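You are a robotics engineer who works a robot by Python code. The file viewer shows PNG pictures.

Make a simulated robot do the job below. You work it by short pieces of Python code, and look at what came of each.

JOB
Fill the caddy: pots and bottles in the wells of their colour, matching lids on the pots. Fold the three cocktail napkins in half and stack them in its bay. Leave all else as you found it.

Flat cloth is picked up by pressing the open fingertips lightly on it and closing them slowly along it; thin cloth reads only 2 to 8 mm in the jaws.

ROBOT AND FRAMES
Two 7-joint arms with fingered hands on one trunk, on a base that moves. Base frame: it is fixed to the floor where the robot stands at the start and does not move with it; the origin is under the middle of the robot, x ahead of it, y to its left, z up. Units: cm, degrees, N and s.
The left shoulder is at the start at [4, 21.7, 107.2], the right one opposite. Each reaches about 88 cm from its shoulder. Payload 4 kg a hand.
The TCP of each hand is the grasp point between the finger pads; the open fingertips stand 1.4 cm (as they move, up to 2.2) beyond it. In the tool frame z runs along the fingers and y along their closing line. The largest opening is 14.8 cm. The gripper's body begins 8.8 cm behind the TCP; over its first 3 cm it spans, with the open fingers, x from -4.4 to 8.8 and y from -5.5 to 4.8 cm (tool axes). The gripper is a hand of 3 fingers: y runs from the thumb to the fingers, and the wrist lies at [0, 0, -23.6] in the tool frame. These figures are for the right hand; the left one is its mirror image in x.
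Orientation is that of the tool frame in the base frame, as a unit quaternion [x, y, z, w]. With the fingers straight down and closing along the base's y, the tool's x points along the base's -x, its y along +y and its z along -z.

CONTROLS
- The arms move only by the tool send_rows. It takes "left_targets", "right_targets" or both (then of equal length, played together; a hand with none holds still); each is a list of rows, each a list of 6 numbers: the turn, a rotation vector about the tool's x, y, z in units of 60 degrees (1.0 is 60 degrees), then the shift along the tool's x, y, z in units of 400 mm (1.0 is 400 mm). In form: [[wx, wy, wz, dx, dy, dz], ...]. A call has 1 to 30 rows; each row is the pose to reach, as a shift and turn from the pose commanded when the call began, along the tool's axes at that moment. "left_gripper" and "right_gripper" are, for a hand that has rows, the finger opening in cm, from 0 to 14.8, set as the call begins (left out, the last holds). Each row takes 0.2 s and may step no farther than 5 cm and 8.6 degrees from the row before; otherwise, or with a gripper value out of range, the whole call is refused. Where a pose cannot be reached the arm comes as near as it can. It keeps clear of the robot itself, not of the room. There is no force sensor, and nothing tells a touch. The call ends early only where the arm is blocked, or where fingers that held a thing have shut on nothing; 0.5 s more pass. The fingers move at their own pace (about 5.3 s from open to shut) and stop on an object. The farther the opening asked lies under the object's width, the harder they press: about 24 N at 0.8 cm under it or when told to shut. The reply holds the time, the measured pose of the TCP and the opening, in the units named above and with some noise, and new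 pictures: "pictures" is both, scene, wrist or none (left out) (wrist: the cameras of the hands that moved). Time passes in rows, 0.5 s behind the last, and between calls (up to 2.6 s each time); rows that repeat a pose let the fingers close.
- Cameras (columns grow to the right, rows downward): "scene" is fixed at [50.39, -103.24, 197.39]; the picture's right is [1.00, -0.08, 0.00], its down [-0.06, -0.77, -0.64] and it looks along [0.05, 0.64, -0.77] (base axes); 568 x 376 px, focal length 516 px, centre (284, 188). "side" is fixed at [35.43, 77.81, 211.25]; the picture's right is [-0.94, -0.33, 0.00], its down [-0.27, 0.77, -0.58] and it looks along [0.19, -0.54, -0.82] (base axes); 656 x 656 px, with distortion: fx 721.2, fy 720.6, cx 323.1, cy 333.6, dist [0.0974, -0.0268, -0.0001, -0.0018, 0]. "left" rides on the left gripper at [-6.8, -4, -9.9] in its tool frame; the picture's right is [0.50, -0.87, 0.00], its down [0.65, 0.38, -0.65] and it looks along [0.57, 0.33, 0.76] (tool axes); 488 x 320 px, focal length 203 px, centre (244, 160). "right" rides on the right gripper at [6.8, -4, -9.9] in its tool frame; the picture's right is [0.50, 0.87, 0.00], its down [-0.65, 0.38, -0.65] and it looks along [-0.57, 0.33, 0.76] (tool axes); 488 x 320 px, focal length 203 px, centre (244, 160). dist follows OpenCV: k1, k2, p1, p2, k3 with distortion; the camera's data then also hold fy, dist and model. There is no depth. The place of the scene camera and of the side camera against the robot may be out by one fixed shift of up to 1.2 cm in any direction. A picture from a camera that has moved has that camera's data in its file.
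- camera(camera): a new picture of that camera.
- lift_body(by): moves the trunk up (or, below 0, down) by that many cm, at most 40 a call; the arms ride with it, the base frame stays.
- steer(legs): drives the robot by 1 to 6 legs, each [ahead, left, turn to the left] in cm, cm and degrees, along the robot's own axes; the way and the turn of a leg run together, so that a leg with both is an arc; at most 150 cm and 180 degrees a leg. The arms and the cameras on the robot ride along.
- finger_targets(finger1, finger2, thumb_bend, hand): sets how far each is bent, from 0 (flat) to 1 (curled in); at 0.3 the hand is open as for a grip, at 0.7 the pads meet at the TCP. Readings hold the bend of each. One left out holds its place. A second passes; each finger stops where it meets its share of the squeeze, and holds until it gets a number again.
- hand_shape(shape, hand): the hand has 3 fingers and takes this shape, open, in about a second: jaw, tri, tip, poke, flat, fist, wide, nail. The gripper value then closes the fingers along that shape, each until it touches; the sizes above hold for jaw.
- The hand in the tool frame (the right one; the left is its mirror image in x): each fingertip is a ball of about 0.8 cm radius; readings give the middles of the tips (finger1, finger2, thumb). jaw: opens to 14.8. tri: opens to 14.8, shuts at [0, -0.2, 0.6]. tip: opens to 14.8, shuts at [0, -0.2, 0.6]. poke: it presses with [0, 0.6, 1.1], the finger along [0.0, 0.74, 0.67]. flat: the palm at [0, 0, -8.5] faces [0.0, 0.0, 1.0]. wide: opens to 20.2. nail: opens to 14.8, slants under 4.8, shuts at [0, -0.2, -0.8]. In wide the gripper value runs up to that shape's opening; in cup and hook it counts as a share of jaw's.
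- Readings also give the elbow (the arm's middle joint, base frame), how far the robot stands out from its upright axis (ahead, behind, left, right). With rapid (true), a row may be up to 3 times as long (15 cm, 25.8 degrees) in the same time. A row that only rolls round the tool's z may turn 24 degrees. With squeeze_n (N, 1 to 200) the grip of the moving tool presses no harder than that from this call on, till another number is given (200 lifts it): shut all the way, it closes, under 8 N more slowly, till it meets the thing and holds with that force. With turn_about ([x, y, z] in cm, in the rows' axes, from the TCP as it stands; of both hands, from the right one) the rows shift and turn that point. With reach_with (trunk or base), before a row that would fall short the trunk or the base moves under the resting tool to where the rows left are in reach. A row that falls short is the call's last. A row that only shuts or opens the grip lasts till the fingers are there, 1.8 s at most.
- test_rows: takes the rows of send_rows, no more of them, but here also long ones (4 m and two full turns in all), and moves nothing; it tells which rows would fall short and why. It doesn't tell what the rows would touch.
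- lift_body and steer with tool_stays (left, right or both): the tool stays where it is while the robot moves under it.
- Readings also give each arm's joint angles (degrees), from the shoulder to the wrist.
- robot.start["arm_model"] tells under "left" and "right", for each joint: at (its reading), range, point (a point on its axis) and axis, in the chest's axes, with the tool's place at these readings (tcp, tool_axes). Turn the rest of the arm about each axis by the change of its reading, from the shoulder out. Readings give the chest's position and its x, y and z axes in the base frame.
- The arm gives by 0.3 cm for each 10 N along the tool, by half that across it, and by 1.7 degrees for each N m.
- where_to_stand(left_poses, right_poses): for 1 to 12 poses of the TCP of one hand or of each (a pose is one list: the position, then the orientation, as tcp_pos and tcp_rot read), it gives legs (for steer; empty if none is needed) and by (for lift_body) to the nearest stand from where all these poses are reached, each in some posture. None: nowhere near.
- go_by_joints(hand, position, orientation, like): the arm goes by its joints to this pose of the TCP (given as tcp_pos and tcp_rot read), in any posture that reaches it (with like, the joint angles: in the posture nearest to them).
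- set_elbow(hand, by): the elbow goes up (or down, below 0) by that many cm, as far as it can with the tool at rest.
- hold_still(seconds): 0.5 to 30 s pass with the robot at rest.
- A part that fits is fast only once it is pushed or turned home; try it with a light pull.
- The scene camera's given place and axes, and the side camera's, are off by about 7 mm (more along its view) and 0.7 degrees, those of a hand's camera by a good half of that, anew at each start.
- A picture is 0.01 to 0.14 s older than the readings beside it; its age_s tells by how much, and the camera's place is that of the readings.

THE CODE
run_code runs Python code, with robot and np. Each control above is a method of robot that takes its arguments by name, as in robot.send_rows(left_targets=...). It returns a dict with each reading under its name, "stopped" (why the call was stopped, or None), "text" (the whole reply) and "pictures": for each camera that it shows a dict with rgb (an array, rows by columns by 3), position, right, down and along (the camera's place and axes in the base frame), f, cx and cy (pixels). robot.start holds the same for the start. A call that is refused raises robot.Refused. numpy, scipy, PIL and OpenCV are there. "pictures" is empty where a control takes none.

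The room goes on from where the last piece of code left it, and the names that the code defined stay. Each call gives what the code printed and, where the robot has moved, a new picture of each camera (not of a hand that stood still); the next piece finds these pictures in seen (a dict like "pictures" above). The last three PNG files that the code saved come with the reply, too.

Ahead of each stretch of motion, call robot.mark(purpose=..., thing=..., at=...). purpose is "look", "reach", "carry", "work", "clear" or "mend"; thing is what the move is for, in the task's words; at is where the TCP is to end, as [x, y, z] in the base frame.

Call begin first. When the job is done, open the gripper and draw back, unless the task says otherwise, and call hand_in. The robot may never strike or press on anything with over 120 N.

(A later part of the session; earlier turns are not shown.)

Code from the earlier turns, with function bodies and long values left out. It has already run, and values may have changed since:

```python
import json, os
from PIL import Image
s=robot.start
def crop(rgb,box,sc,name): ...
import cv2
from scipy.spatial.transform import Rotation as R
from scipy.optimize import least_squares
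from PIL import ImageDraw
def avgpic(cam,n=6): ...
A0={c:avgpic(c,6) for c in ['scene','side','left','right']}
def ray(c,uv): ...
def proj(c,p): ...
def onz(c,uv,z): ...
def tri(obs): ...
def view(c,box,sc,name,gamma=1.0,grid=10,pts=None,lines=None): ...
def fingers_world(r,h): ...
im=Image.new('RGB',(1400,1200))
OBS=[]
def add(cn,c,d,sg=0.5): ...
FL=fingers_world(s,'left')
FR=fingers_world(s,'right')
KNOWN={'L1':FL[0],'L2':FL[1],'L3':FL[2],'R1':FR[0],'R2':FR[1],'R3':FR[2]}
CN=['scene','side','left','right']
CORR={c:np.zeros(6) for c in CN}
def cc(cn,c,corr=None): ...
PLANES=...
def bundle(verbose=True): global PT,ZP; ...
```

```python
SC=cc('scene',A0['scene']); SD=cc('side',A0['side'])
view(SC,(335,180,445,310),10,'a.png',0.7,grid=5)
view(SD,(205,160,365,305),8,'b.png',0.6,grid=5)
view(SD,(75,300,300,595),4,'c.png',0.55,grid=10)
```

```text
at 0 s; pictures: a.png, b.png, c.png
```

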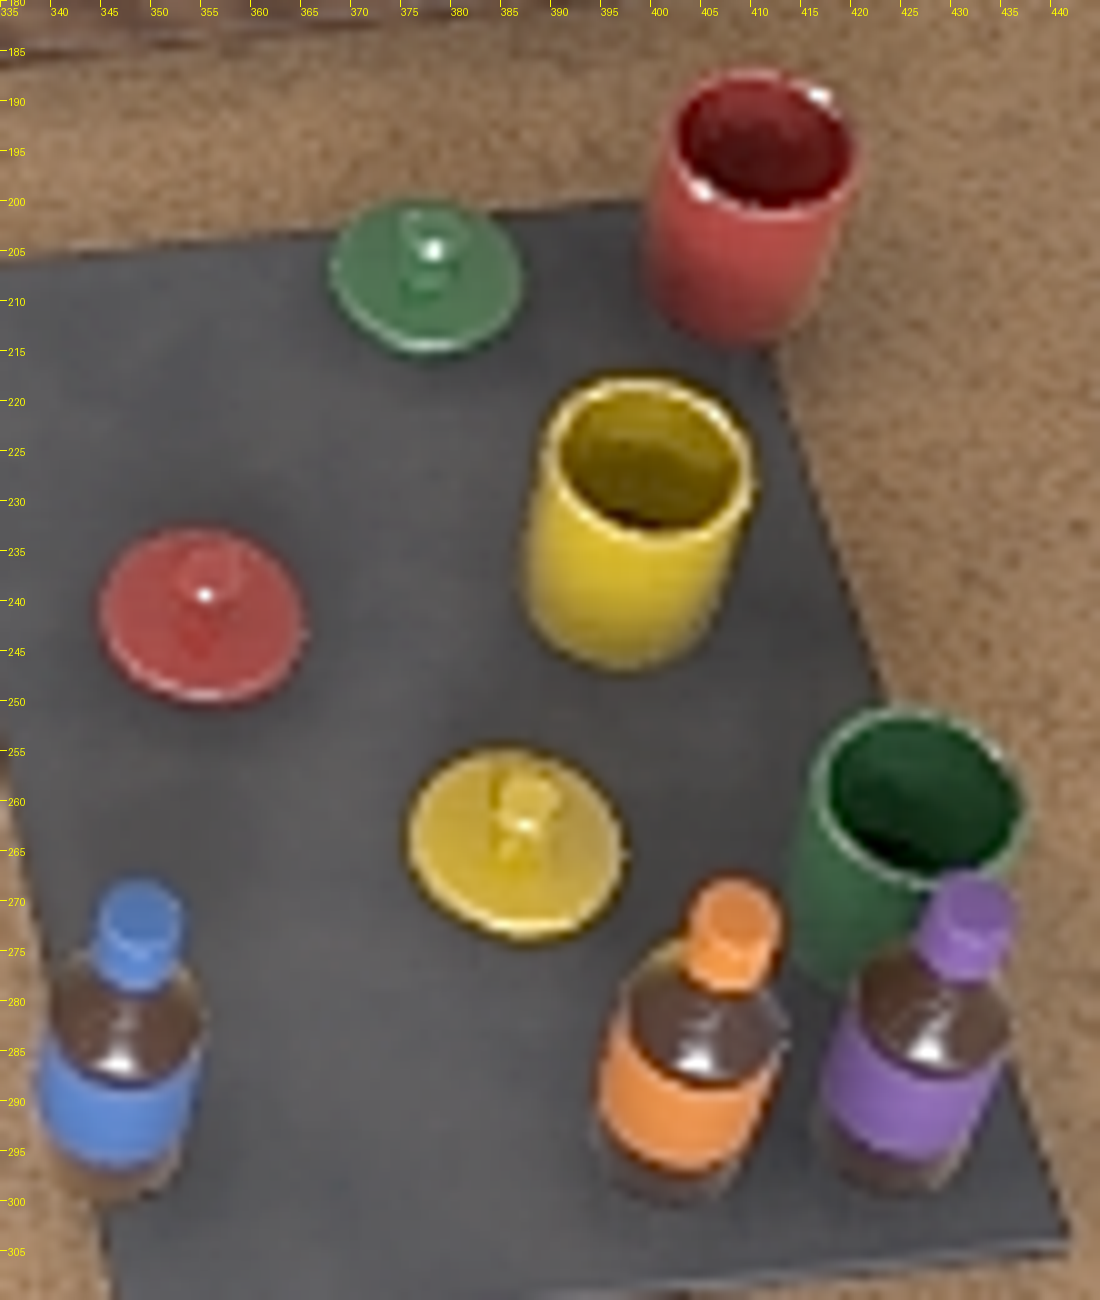

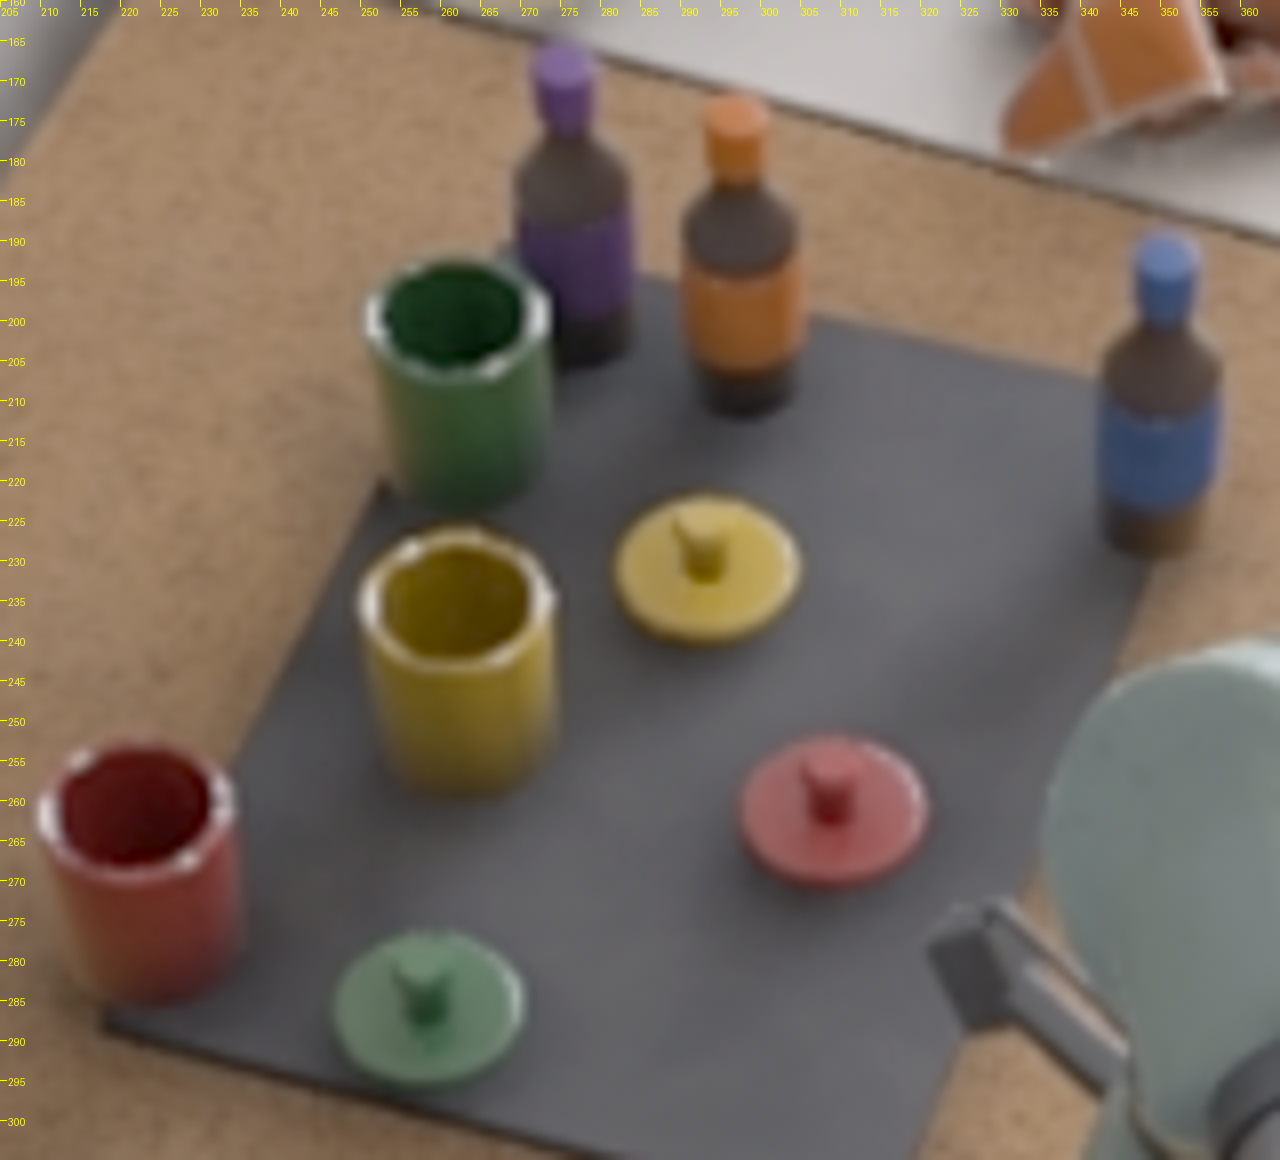

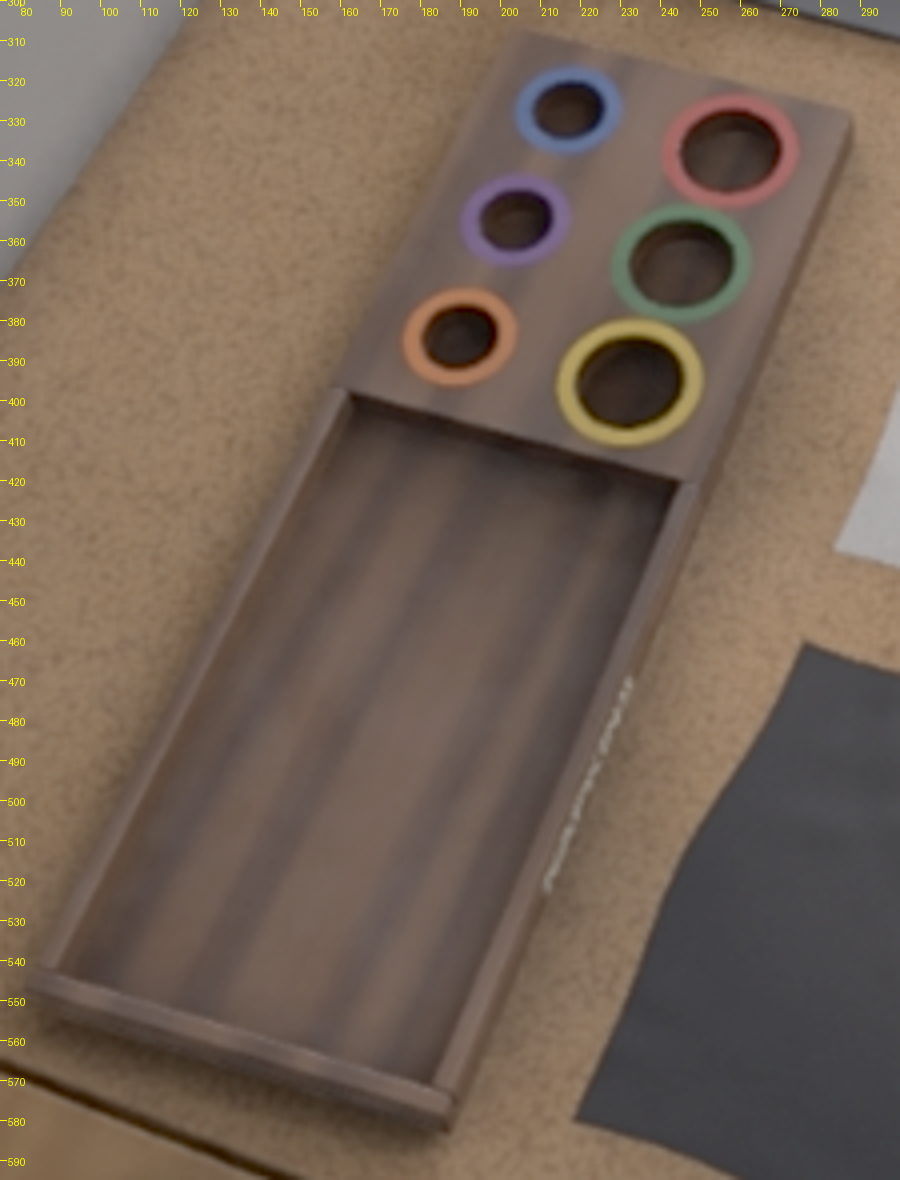

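```python
def a_(x,y): return (335+x/10,180+y/10)
def b_(x,y): return (205+x/8,160+y/8)
add('scene',A0['scene'],dict(Pr=a_(763,142),Py=a_(648,461),Pg=a_(918,797),Cb=a_(139,913),Co=a_(736,912),Cp=a_(972,906),Lg=a_(427,274),Lr=a_(202,613),Ly=a_(515,844),Kg=a_(433,226),Kr=a_(211,569),Ky=a_(526,797)),0.4)
add('side',A0['side'],dict(Pr=b_(137,808),Py=b_(458,601),Pg=b_(458,315),Cb=b_(1166,254),Co=b_(736,117),Cp=b_(564,64),Lg=b_(428,1005),Lr=b_(832,808),Ly=b_(707,567),Kg=b_(422,968),Kr=b_(829,768),Ky=b_(703,527)),0.4)
add('right',A0['right'],dict(Cb=(197,273.8),Co=(174.8,288.2),Cp=(168,293.3)),1.0)
bundle()
SC=cc('scene',A0['scene']); SD=cc('side',A0['side'])
def circ(c,r,n=48):
    t=np.linspace(0,2*np.pi,n); return np.array(c)+r*np.stack([np.cos(t),np.sin(t),0*t],1)
def models():
    L=[]
    for k in 'ryg':
        p=PT['P'+k]; L+=[circ(p,2.6),circ([p[0],p[1],80.7],2.6)]
        L+=[circ(PT['L'+k],2.7),circ(PT['K'+k],0.8)]
    for k in 'bop':
        p=PT['C'+k]; L+=[circ(p,1.0),circ([p[0],p[1],80.7],1.8)]
    return L
view(SC,(335,180,445,310),10,'a.png',0.7,grid=5,lines=[proj(SC,l) for l in models()])
view(SD,(205,160,365,305),8,'b.png',0.6,grid=5,lines=[proj(SD,l) for l in models()])
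for n,uv in dict(bFR=(75+349/4,300+394/4),bNR=(75+680/4,300+482/4),bFL=(75+57/4,300+970/4),bNL=(75+433/4,300+1090/4)).items(): print(n,onz(SD,uv,83.4))
L=[circ(PT['W'+k],r) for k in 'ryg' for r in (2.8,3.7)]+[circ(PT['W'+k],r) for k in 'bop' for r in (2.1,3.0)]
view(SD,(165,305,290,420),9,'c.png',0.55,grid=10,lines=[proj(SD,l) for l in L])
```

```text
scene [-0.46 -0.19 -0.29  0.23 -0.07  0.73]
side [-0.17 -0.05  0.29 -0.06  0.22  0.03]
left [ 0.15  0.05 -0.24 -0.08  0.13 -0.01]
right [ 0.22  0.1  -0.1  -0.08  0.15 -0.63]
Cb [ 69.88 -41.94  92.16] [0.12 0.13 0.17]
Co [ 83.76 -43.24  92.09] [0.14 0.15 0.19]
Cp [ 89.33 -43.61  92.12] [0.15 0.15 0.2 ]
Kg [ 83.42 -16.02  83.86] [0.14 0.16 0.2 ]
Kr [ 75.1  -26.91  83.86] [0.13 0.14 0.19]
Ky [ 81.89 -34.68  83.84] [0.14 0.15 0.2 ]
Lg [ 83.47 -16.23  81.93] [0.14 0.16 0.2 ]
Lr [ 75.05 -27.03  81.97] [0.13 0.14 0.19]
Ly [ 81.88 -34.88  81.9 ] [0.15 0.15 0.21]
Pg [ 90.72 -37.55  87.04] [0.16 0.16 0.22]
Pr [ 92.05 -16.45  87.01] [0.16 0.17 0.21]
Py [ 86.42 -26.77  87.03] [0.14 0.16 0.2 ]
TNR [ 33.91 -54.2   79.86] [0.12 0.13 0.2 ]
Wb [86.96 -1.29 83.54] [0.15 0.17 0.17]
Wg [77.34  5.84 83.55] [0.14 0.16 0.17]
Wo [86.34 13.63 83.55] [0.15 0.18 0.18]
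Wp [86.67  6.15 83.53] [0.15 0.18 0.18]
Wr [77.62 -1.66 83.54] [0.14 0.16 0.17]
Wy [77.09 13.3  83.54] [0.14 0.17 0.17]
kFL [65.54 46.98 80.18] [0.16 0.2  0.16]
kFR [64.28 22.32 80.22] [0.13 0.16 0.15]
kNL [40.57 48.44 80.18] [0.17 0.19 0.16]
kNR [39.38 23.91 80.18] [0.14 0.16 0.15]
mFR [ 93.22 -46.75  81.04] [0.22 0.19 0.31]
mNL [ 68.85 -13.86  80.72] [0.13 0.15 0.19]
mNR [ 69.64 -47.33  80.74] [0.16 0.17 0.28]
tFL [ 63.52 -12.77  80.19] [0.15 0.18 0.16]
tFR [ 62.35 -37.29  80.19] [0.14 0.14 0.15]
tNL [ 38.67 -11.25  80.23] [0.11 0.14 0.14]
tNR [ 37.44 -35.85  80.21] [0.11 0.12 0.14]
wFL [64.59 17.17 80.22] [0.13 0.15 0.15]
wFR [63.41 -7.58 80.16] [0.12 0.15 0.15]
wNL [39.52 18.77 80.2 ] [0.13 0.15 0.15]
wNR [38.33 -6.03 80.2 ] [0.11 0.13 0.14]
{'table': np.float64(80.1972789139697), 'ring': np.float64(83.54254100926066)} rms 0.3581507455826978
bFR [90.19 18.48 83.4 ]
bNR [72.49 17.7  83.4 ]
bFL [88.97 48.97 83.4 ]
bNL [71.01 48.5  83.4 ]
at 0 s; pictures: a.png, b.png, c.png
```

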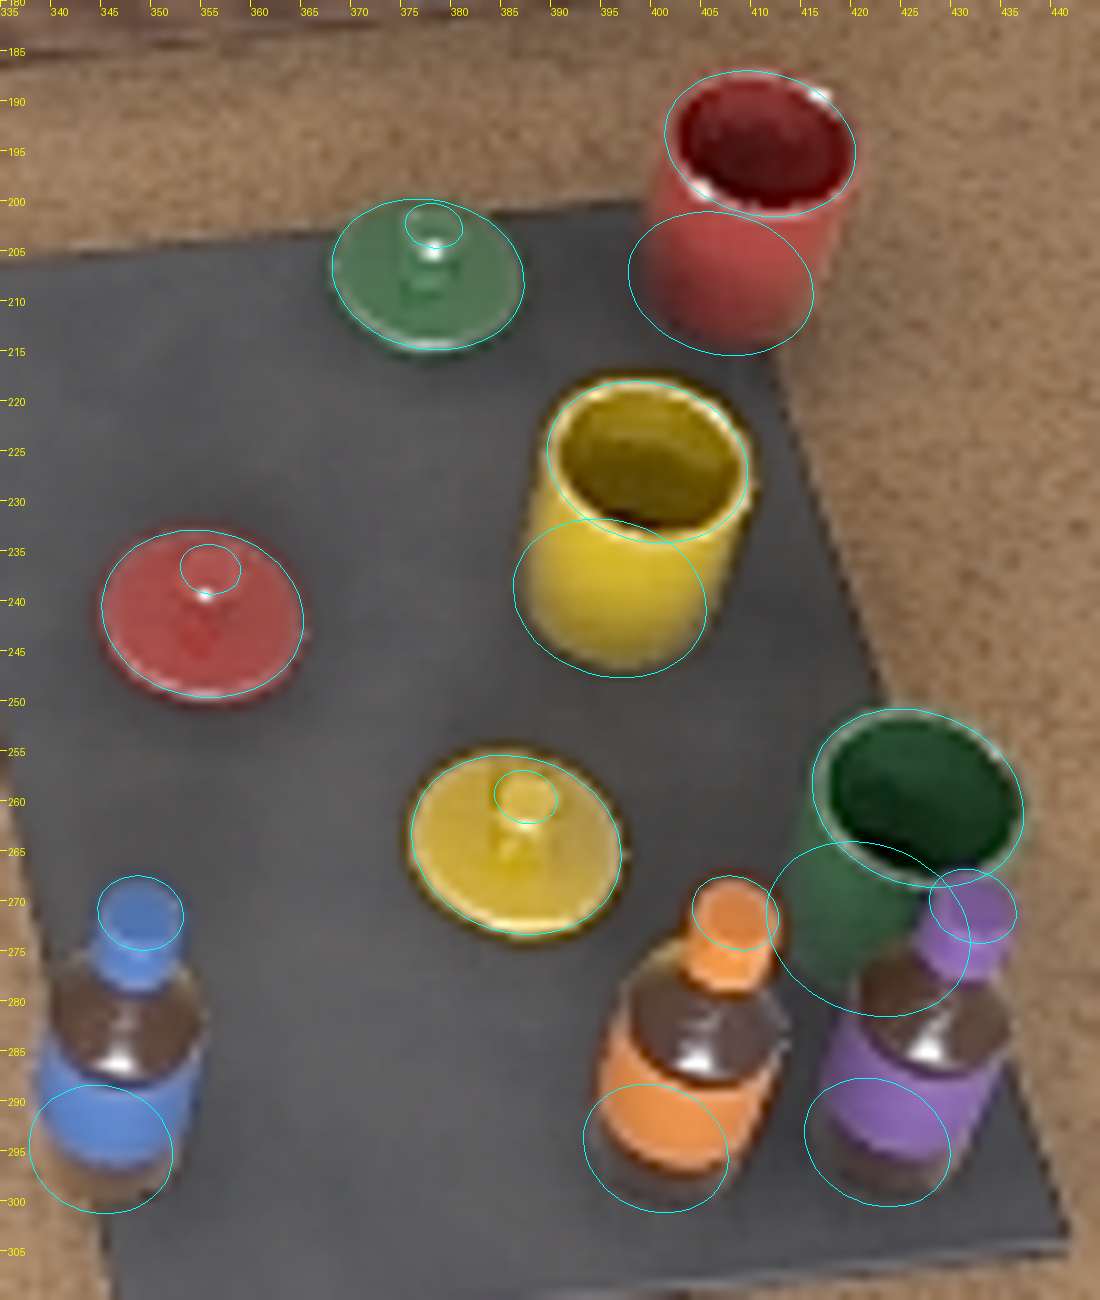

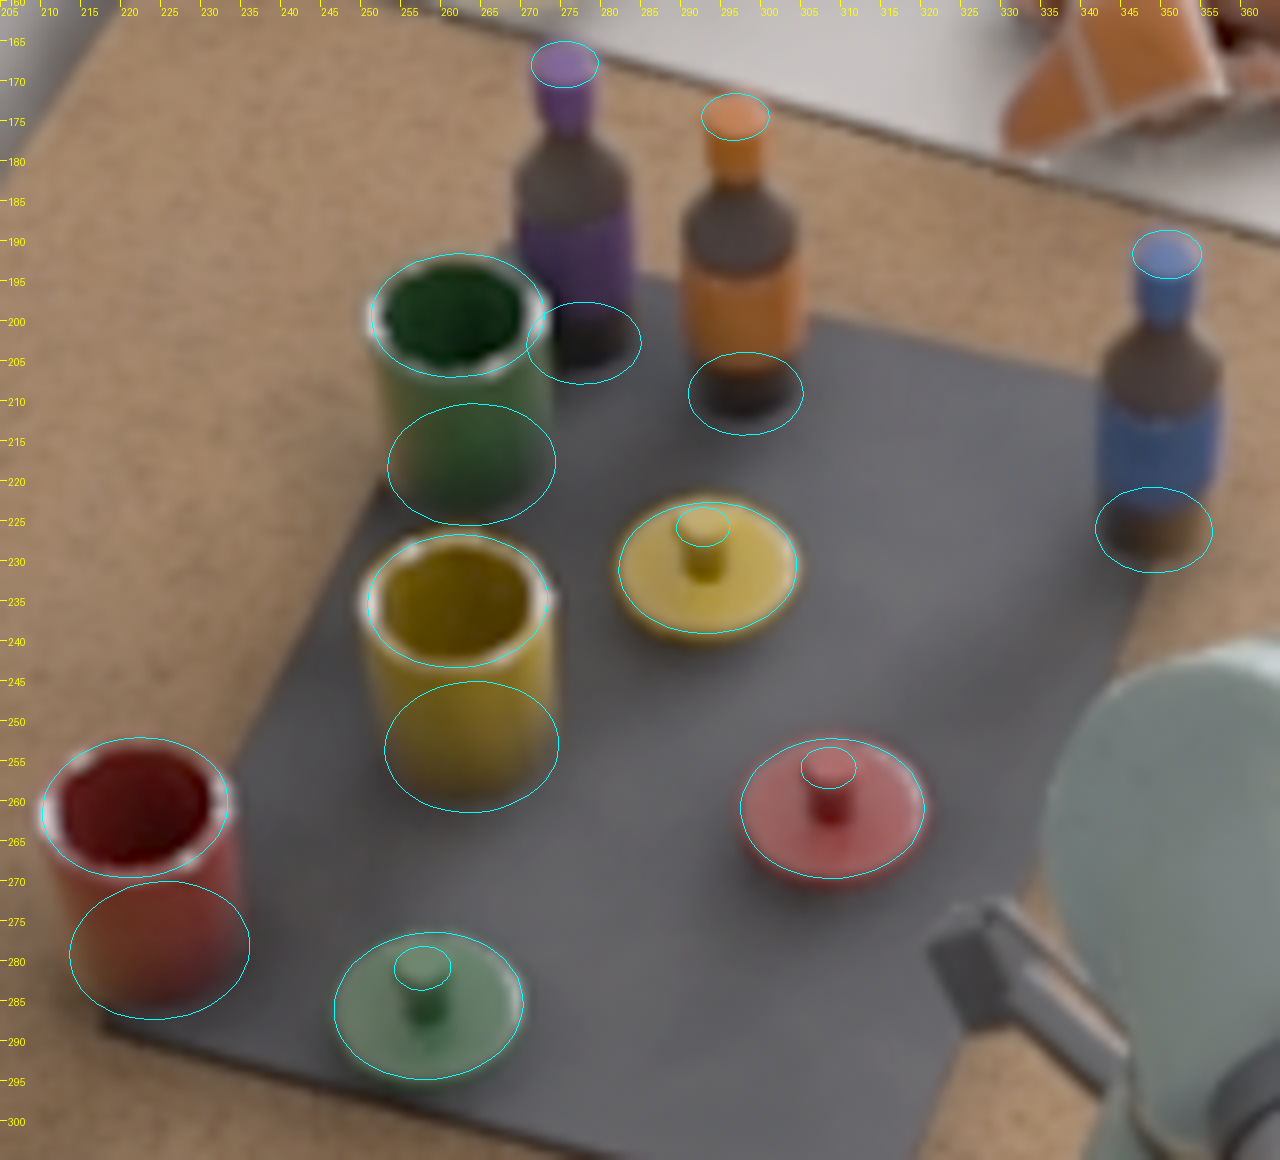

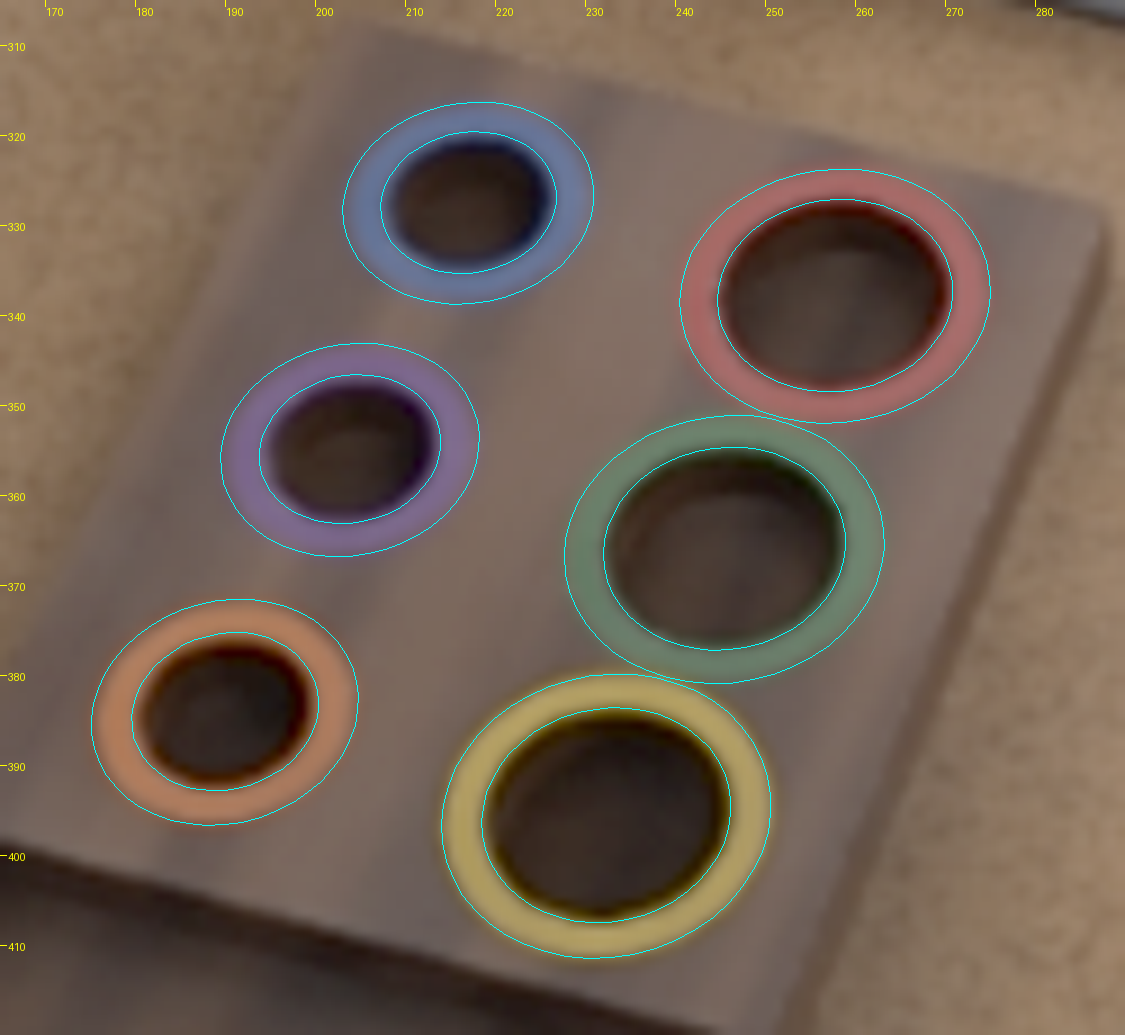

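```python
view(SC,(0,0,300,376),4,'a.png',0.7,grid=20)
view(SD,(380,200,656,656),3,'b.png',0.6,grid=20)
print('table edge',onz(SC,(214.2,70),80),onz(SC,(201.5,356.75),80),onz(SD,(503.7,229),80),onz(SD,(366,655),80))
print('partition', onz(SC,(418,62),80), onz(SC,(484,237),80), onz(SD,(175,226),80), onz(SD,(0,478),80))
down=[0,1,0,0]
for nm,p in [('Pr',[92,-16.4,85]),('Cp',[89.3,-43.6,88]),('Wb',[87,-1.3,88]),('Wy',[77,13.3,86])]:
    r=robot.where_to_stand(right_poses=[p+down]); print(nm,r['text'])
```

```text
table edge [37.37 54.15 80.  ] [ 33.95 -54.26  80.  ] [ 33.89 -54.06  80.  ] [37.22 50.   80.  ]
partition [113.04  51.17  80.  ] [110.83 -27.75  80.  ] [110.58 -28.32  80.  ] [112.62  42.47  80.  ]
Pr legs: [[15.0, -7.5, 0.0], [0.0, 0.0, 60.0]]
by: -10.0
Cp legs: None
by: None
Wb legs: [[15.0, 0.0, 0.0], [0.0, 0.0, 90.0]]
by: 0.0
Wy legs: [[15.0, 15.0, 0.0], [0.0, 0.0, 30.0]]
by: -10.0
at 0 s; pictures: scene, side, a.png, b.png
```

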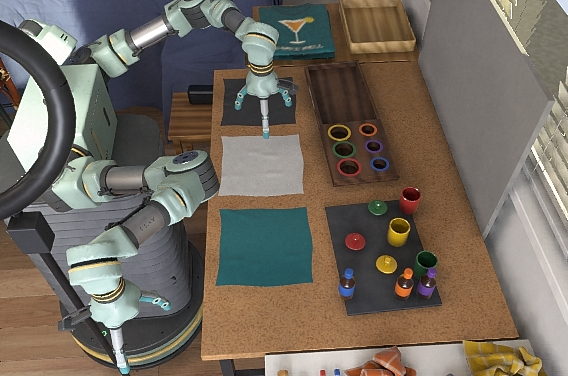

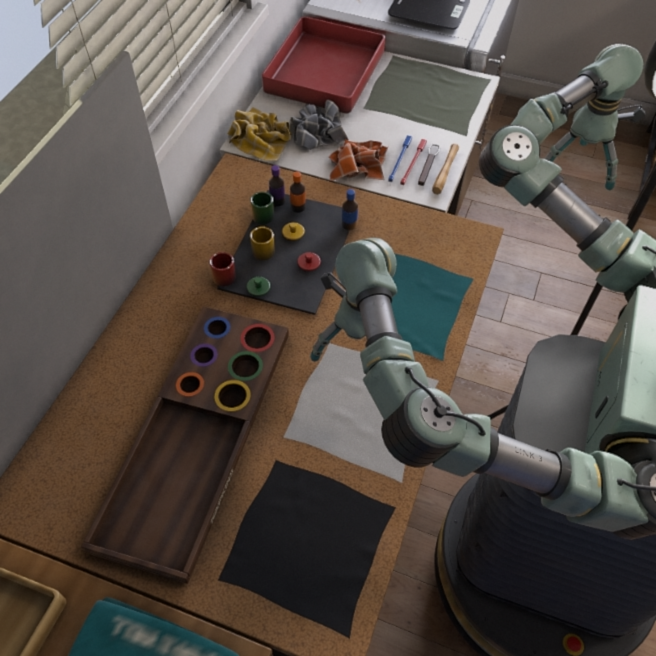

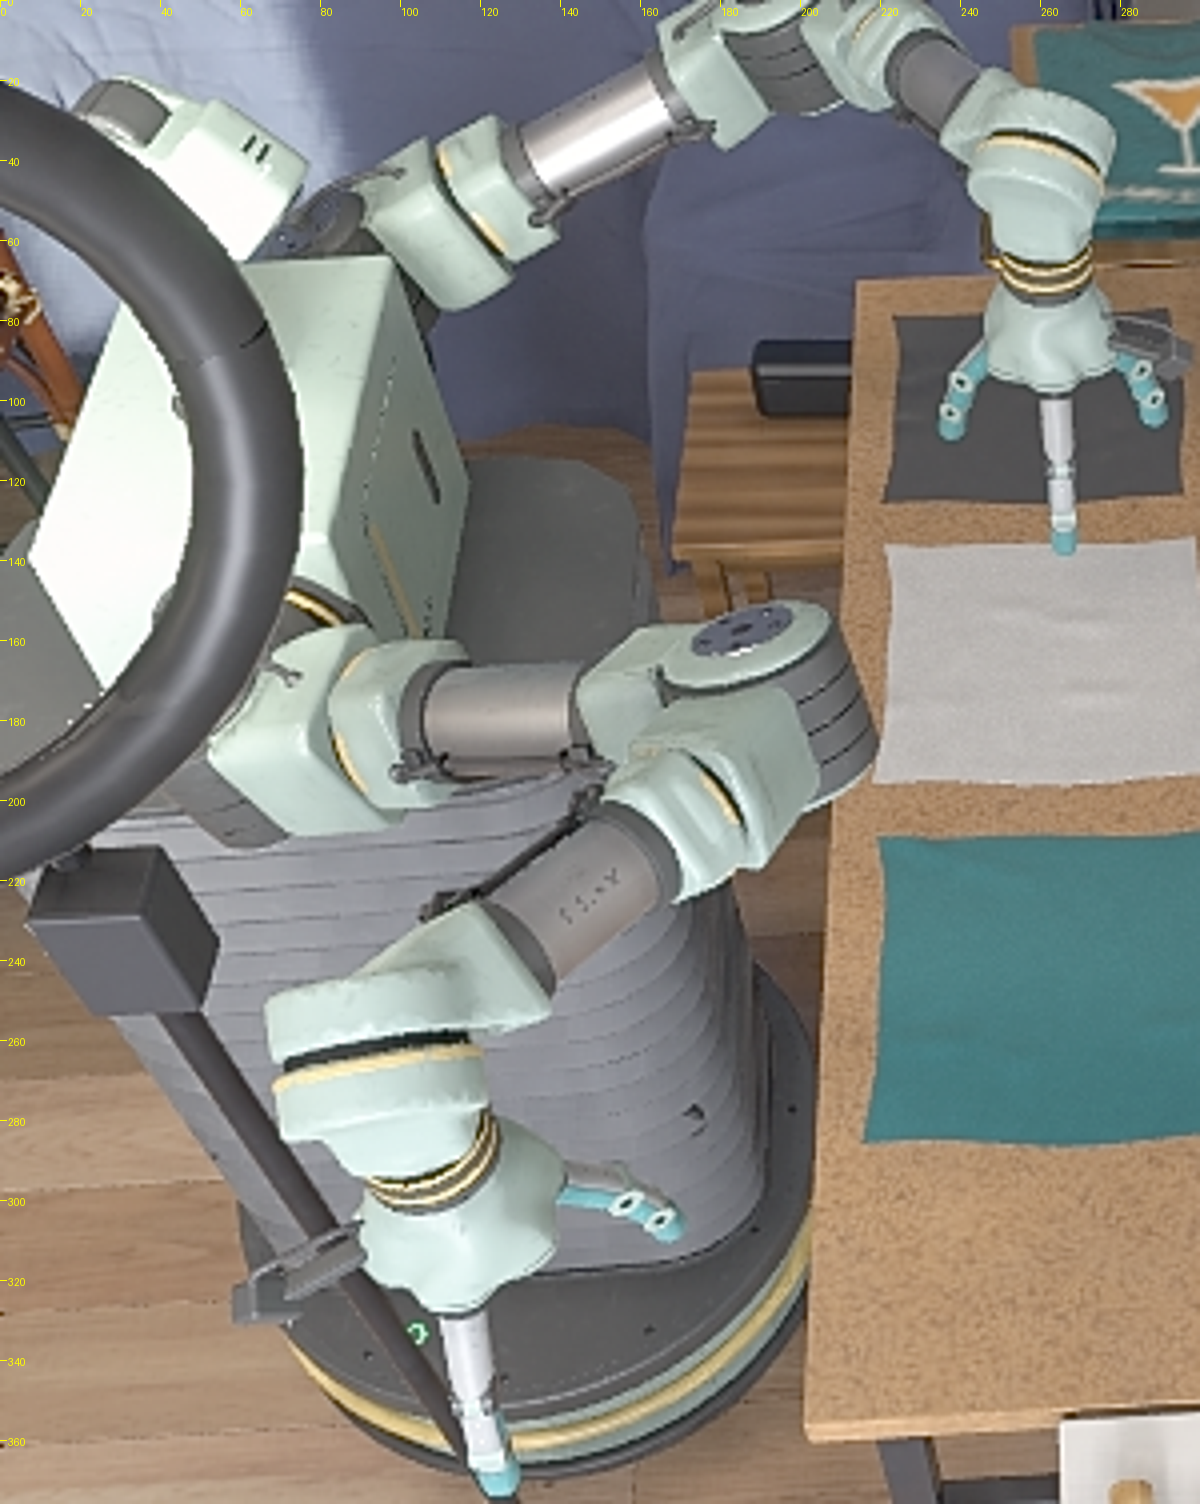

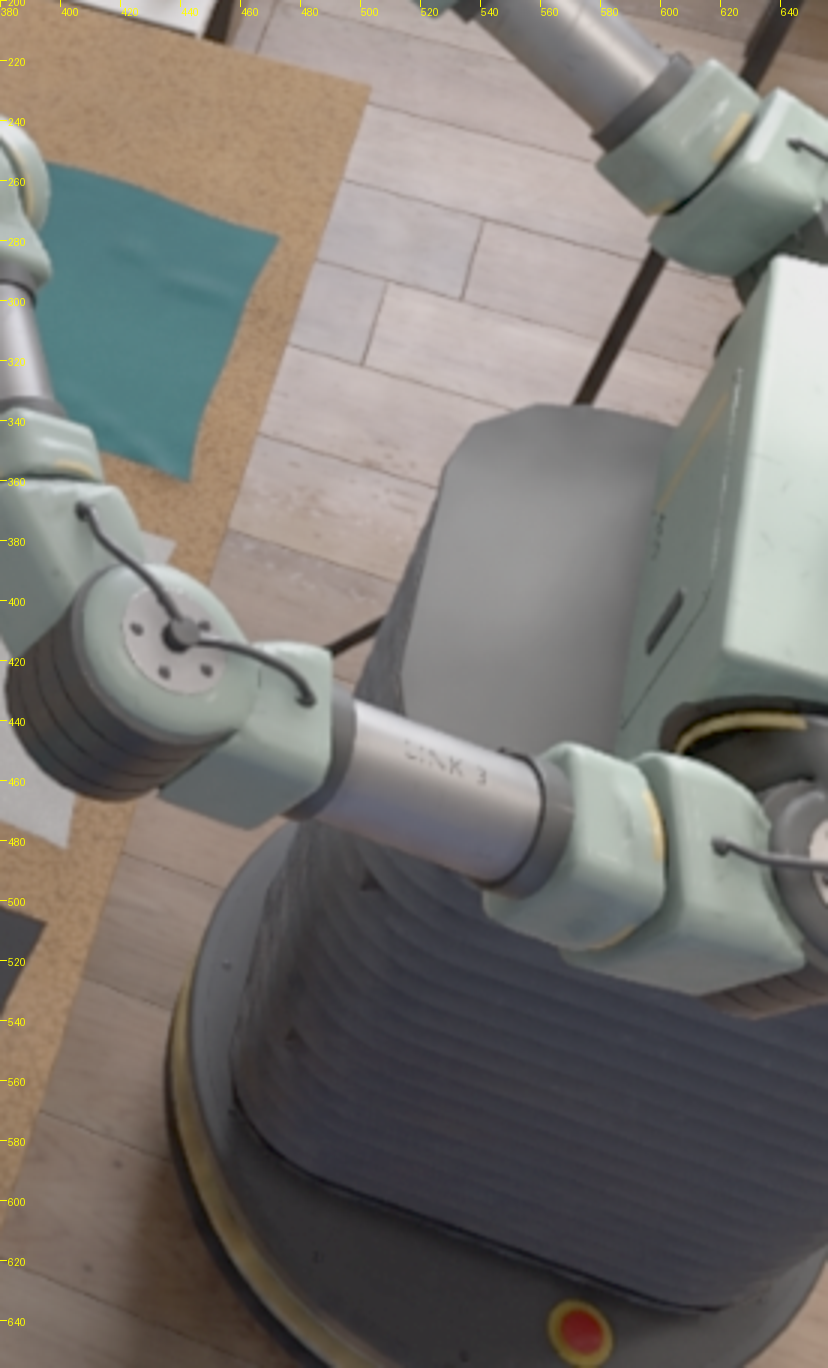

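```python
RC=cc('right',A0['right']); LC=cc('left',A0['left'])
def rrect(a,b,r,z,x0=0,y0=0):
    P=[]
    for cx,cy,t0 in [(a-r,b-r,0),(-(a-r),b-r,90),(-(a-r),-(b-r),180),(a-r,-(b-r),270)]:
        for t in np.radians(np.linspace(t0,t0+90,7)): P.append([x0+cx+r*np.cos(t),y0+cy+r*np.sin(t),z])
    return np.array(P+P[:1])
for z in (75,80,85,90):
    print(z,'side',[onz(SD,uv,z)[:2] for uv in [(559,335),(538,341),(528,355),(514,420),(603,342)]])
    print(z,'scene',[onz(SC,uv,z)[:2] for uv in [(135,114),(147,116),(157,122),(160,132),(120,201)]])
for z in (0,3):
    print('tripod',z,onz(SD,(490,416),z),onz(SD,(507,407),z),onz(RC,(271,57),z),onz(RC,(288,0),z))
def linetri(c1,a,b,c2,d,e,zs):
    n1=np.cross(ray(c1,a)[1],ray(c1,b)[1]); n2=np.cross(ray(c2,d)[1],ray(c2,e)[1])
    return [np.linalg.solve(np.array([n1,n2,[0,0,1]]),[n1@c1['position'],n2@c2['position'],z]) for z in zs]
print('pole',linetri(SC,(45,255),(122,372),SD,(599,284),(575,334),[0,50,100,140]))
view(A0['right'],(0,0,488,200),3,'a.png',0.5,grid=20)
view(SD,(400,0,656,460),3,'b.png',0.6,grid=20)
```

```text
75 side [array([ 15.58, -30.42]), array([ 19.78, -27.18]), array([ 21.24, -22.62]), array([21.18, -5.18]), array([  6.04, -31.69])]
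75 scene [array([ 8.8 , 38.49]), array([13.13, 37.  ]), array([16.85, 33.52]), array([18.21, 28.36]), array([ 7.94, -0.94])]
80 side [array([ 16.32, -26.44]), array([ 20.36, -23.33]), array([ 21.77, -18.94]), array([21.72, -2.13]), array([  7.13, -27.67])]
80 scene [array([10.48, 32.71]), array([14.63, 31.29]), array([18.2 , 27.95]), array([19.5, 23. ]), array([ 9.65, -5.11])]
85 side [array([ 17.06, -22.47]), array([ 20.94, -19.48]), array([ 22.3 , -15.25]), array([22.25,  0.91]), array([  8.22, -23.66])]
85 scene [array([12.16, 26.94]), array([16.12, 25.57]), array([19.54, 22.37]), array([20.79, 17.63]), array([11.36, -9.28])]
90 side [array([ 17.79, -18.5 ]), array([ 21.53, -15.62]), array([ 22.83, -11.56]), array([22.78,  3.96]), array([  9.31, -19.64])]
90 scene [array([13.83, 21.17]), array([17.62, 19.86]), array([20.89, 16.8 ]), array([22.08, 12.27]), array([ 13.08, -13.44])]
tripod 0 [ 20.87 -49.7    0.  ] [ 16.25 -54.92   0.  ] [ 33.16 -34.21   0.  ] [ 10.82 -41.12   0.  ]
tripod 3 [ 21.08 -47.89   3.  ] [ 16.53 -53.04   3.  ] [ 32.69 -34.9    3.  ] [ 10.95 -41.62   3.  ]
pole [array([  8.32, -46.31,   0.  ]), array([  8.95, -46.77,  50.  ]), array([  9.57, -47.23, 100.  ]), array([ 10.08, -47.59, 140.  ])]
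at 0 s; pictures: a.png, b.png
```

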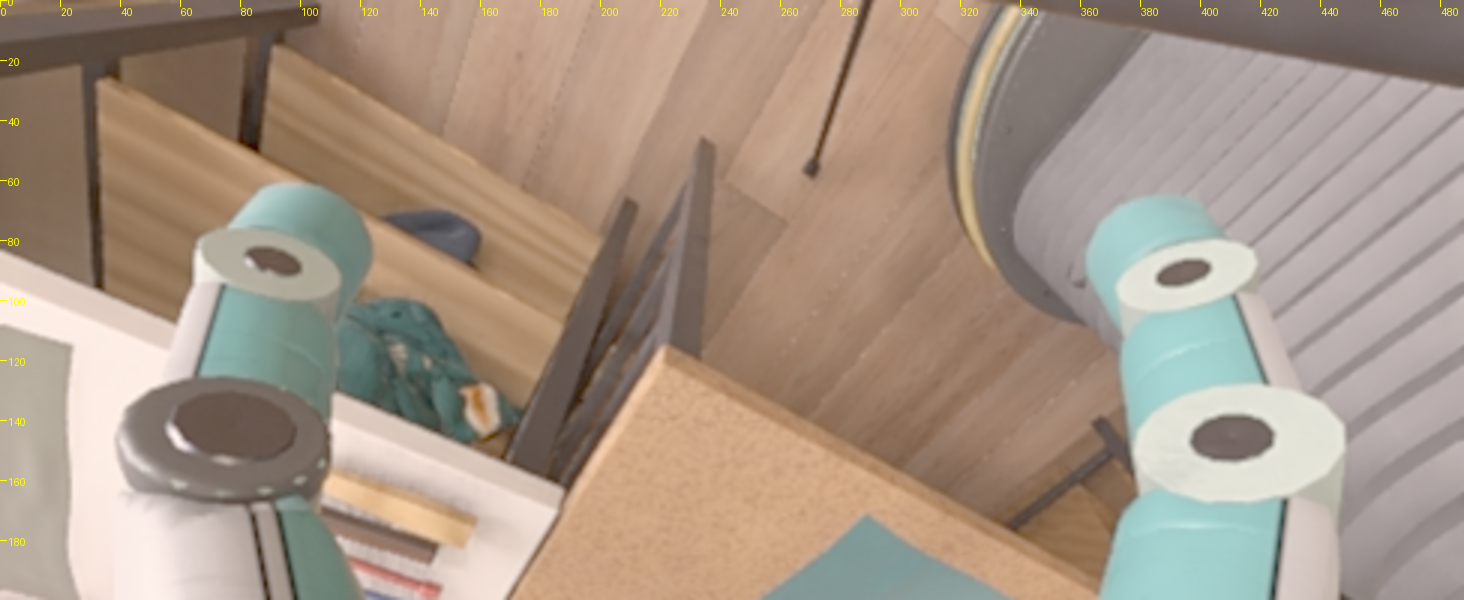

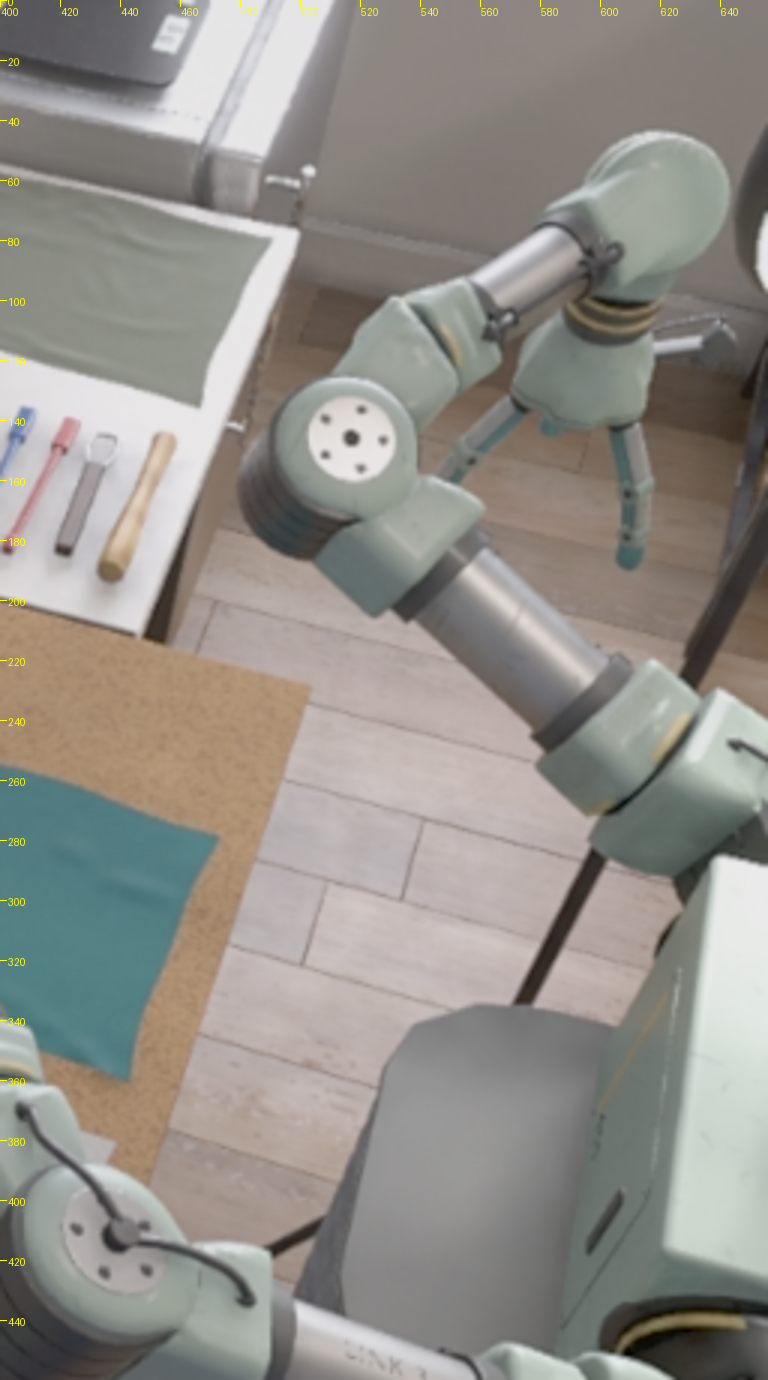

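```python
print('leg',linetri(SD,(490,416),(507,407),RC,(271,57),(288,0),[0,10,20,30]))
pole=np.array([[8.4,-46.4,z] for z in range(0,150,10)])
ln=[rrect(22.5,19,8,z) for z in (91,)]+[circ([0,0,z],28) for z in (8,18)]+[rrect(22.5,19,8,20),pole]
view(SC,(0,0,300,376),4,'a.png',0.7,grid=20,lines=[proj(SC,l) for l in ln],pts=proj(SC,pole))
view(SD,(380,300,656,656),3,'b.png',0.6,grid=20,lines=[proj(SD,l) for l in ln])
AM=s['arm_model']
def fk(h,q,allp=False):
    m=AM[h]; T=np.eye(4); pts=[]
    for i in range(7):
        a=np.array(m['axis'][i]); a/=np.linalg.norm(a); p=np.array(m['point'][i]); pts.append((T@np.r_[p,1])[:3])
        Ri=R.from_rotvec(a*np.radians(q[i]-m['at'][i])).as_matrix(); Ti=np.eye(4); Ti[:3,:3]=Ri; Ti[:3,3]=p-Ri@p; T=T@Ti
    p=(T@np.r_[m['tcp'],1])[:3]; Rm=T[:3,:3]@np.array(m['tool_axes']).T
    return (p,Rm,np.array(pts)) if allp else (p,Rm)
for q4 in (2,10,20,30,40,60):
    q=np.array(AM['right']['at']); q[3]=q4; p,Rm,pts=fk('right',q,True); print(q4,np.linalg.norm(pts[5]-pts[1]),np.linalg.norm(p-pts[5]))
a,b,r=22.5,19,8
for hd in (45,55,65,75,85,90):
    t=np.radians(hd+1.8); ext=(a-r)*abs(np.cos(t))+(b-r)*abs(np.sin(t))+r
    for y0 in (-7,-10):
        x0=35.65+y0*0.0315-ext-2.0; t=np.radians(hd)
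        sh=np.array([x0,y0])+R.from_euler('z',t).apply([4,-21.7,0])[:2]
        print(hd,y0,round(x0,1),sh,'leg',round(np.dot([x0-8.4,y0+46.4],[-0.44,0.9]),1),{k:round(np.linalg.norm(PT[k][:2]-sh),1) for k in ['Cp','Co','Pg','Pr','Wo','Wy']})
```

```text
leg [array([ 35.09, -33.62,   0.  ]), array([ 26.5 , -38.09,  10.  ]), array([ 17.92, -42.55,  20.  ]), array([  9.34, -47.02,  30.  ])]
2 64.39336673965725 23.560706695682974
10 64.58148211900665 23.560706695682967
20 64.3822716031571 23.560706695682967
30 63.702118927998114 23.560706695682956
40 62.546494819892786 23.56070669568297
60 58.84996433726674 23.560706695682967
45 -7 7.5 [ 25.66 -19.52] leg 35.9 {'Cp': np.float64(68.1), 'Co': np.float64(62.8), 'Pg': np.float64(67.5), 'Pr': np.float64(66.5), 'Wo': np.float64(69.1), 'Wy': np.float64(61.0)}
45 -10 7.4 [ 25.56 -22.52] leg 33.2 {'Cp': np.float64(67.2), 'Co': np.float64(61.8), 'Pg': np.float64(66.9), 'Pr': np.float64(66.8), 'Wo': np.float64(70.7), 'Wy': np.float64(62.8)}
55 -7 8.3 [ 28.36 -16.17] leg 35.5 {'Cp': np.float64(66.9), 'Co': np.float64(61.7), 'Pg': np.float64(65.9), 'Pr': np.float64(63.7), 'Wo': np.float64(65.2), 'Wy': np.float64(57.0)}
55 -10 8.2 [ 28.26 -19.17] leg 32.9 {'Cp': np.float64(65.8), 'Co': np.float64(60.5), 'Pg': np.float64(65.1), 'Pr': np.float64(63.8), 'Wo': np.float64(66.7), 'Wy': np.float64(58.6)}
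65 -7 9.6 [ 30.96 -12.55] leg 34.9 {'Cp': np.float64(66.1), 'Co': np.float64(61.1), 'Pg': np.float64(64.8), 'Pr': np.float64(61.2), 'Wo': np.float64(61.2), 'Wy': np.float64(52.9)}
65 -10 9.5 [ 30.87 -15.55] leg 32.3 {'Cp': np.float64(64.8), 'Co': np.float64(59.7), 'Pg': np.float64(63.8), 'Pr': np.float64(61.2), 'Wo': np.float64(62.7), 'Wy': np.float64(54.5)}
75 -7 11.4 [33.4  -8.75] leg 34.1 {'Cp': np.float64(65.9), 'Co': np.float64(61.0), 'Pg': np.float64(64.1), 'Pr': np.float64(59.1), 'Wo': np.float64(57.5), 'Wy': np.float64(48.9)}
75 -10 11.3 [ 33.31 -11.75] leg 31.5 {'Cp': np.float64(64.4), 'Co': np.float64(59.5), 'Pg': np.float64(62.9), 'Pr': np.float64(58.9), 'Wo': np.float64(58.8), 'Wy': np.float64(50.4)}
85 -7 13.6 [35.6  -4.91] leg 33.2 {'Cp': np.float64(66.2), 'Co': np.float64(61.6), 'Pg': np.float64(64.1), 'Pr': np.float64(57.6), 'Wo': np.float64(54.0), 'Wy': np.float64(45.3)}
85 -10 13.5 [35.51 -7.91] leg 30.5 {'Cp': np.float64(64.6), 'Co': np.float64(59.8), 'Pg': np.float64(62.7), 'Pr': np.float64(57.2), 'Wo': np.float64(55.2), 'Wy': np.float64(46.7)}
90 -7 14.0 [35.68 -3.  ] leg 33.0 {'Cp': np.float64(67.3), 'Co': np.float64(62.7), 'Pg': np.float64(65.0), 'Pr': np.float64(57.9), 'Wo': np.float64(53.3), 'Wy': np.float64(44.5)}
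90 -10 13.9 [35.58 -6.  ] leg 30.3 {'Cp': np.float64(65.6), 'Co': np.float64(60.9), 'Pg': np.float64(63.5), 'Pr': np.float64(57.4), 'Wo': np.float64(54.4), 'Wy': np.float64(45.8)}
at 0 s; pictures: a.png, b.png
```

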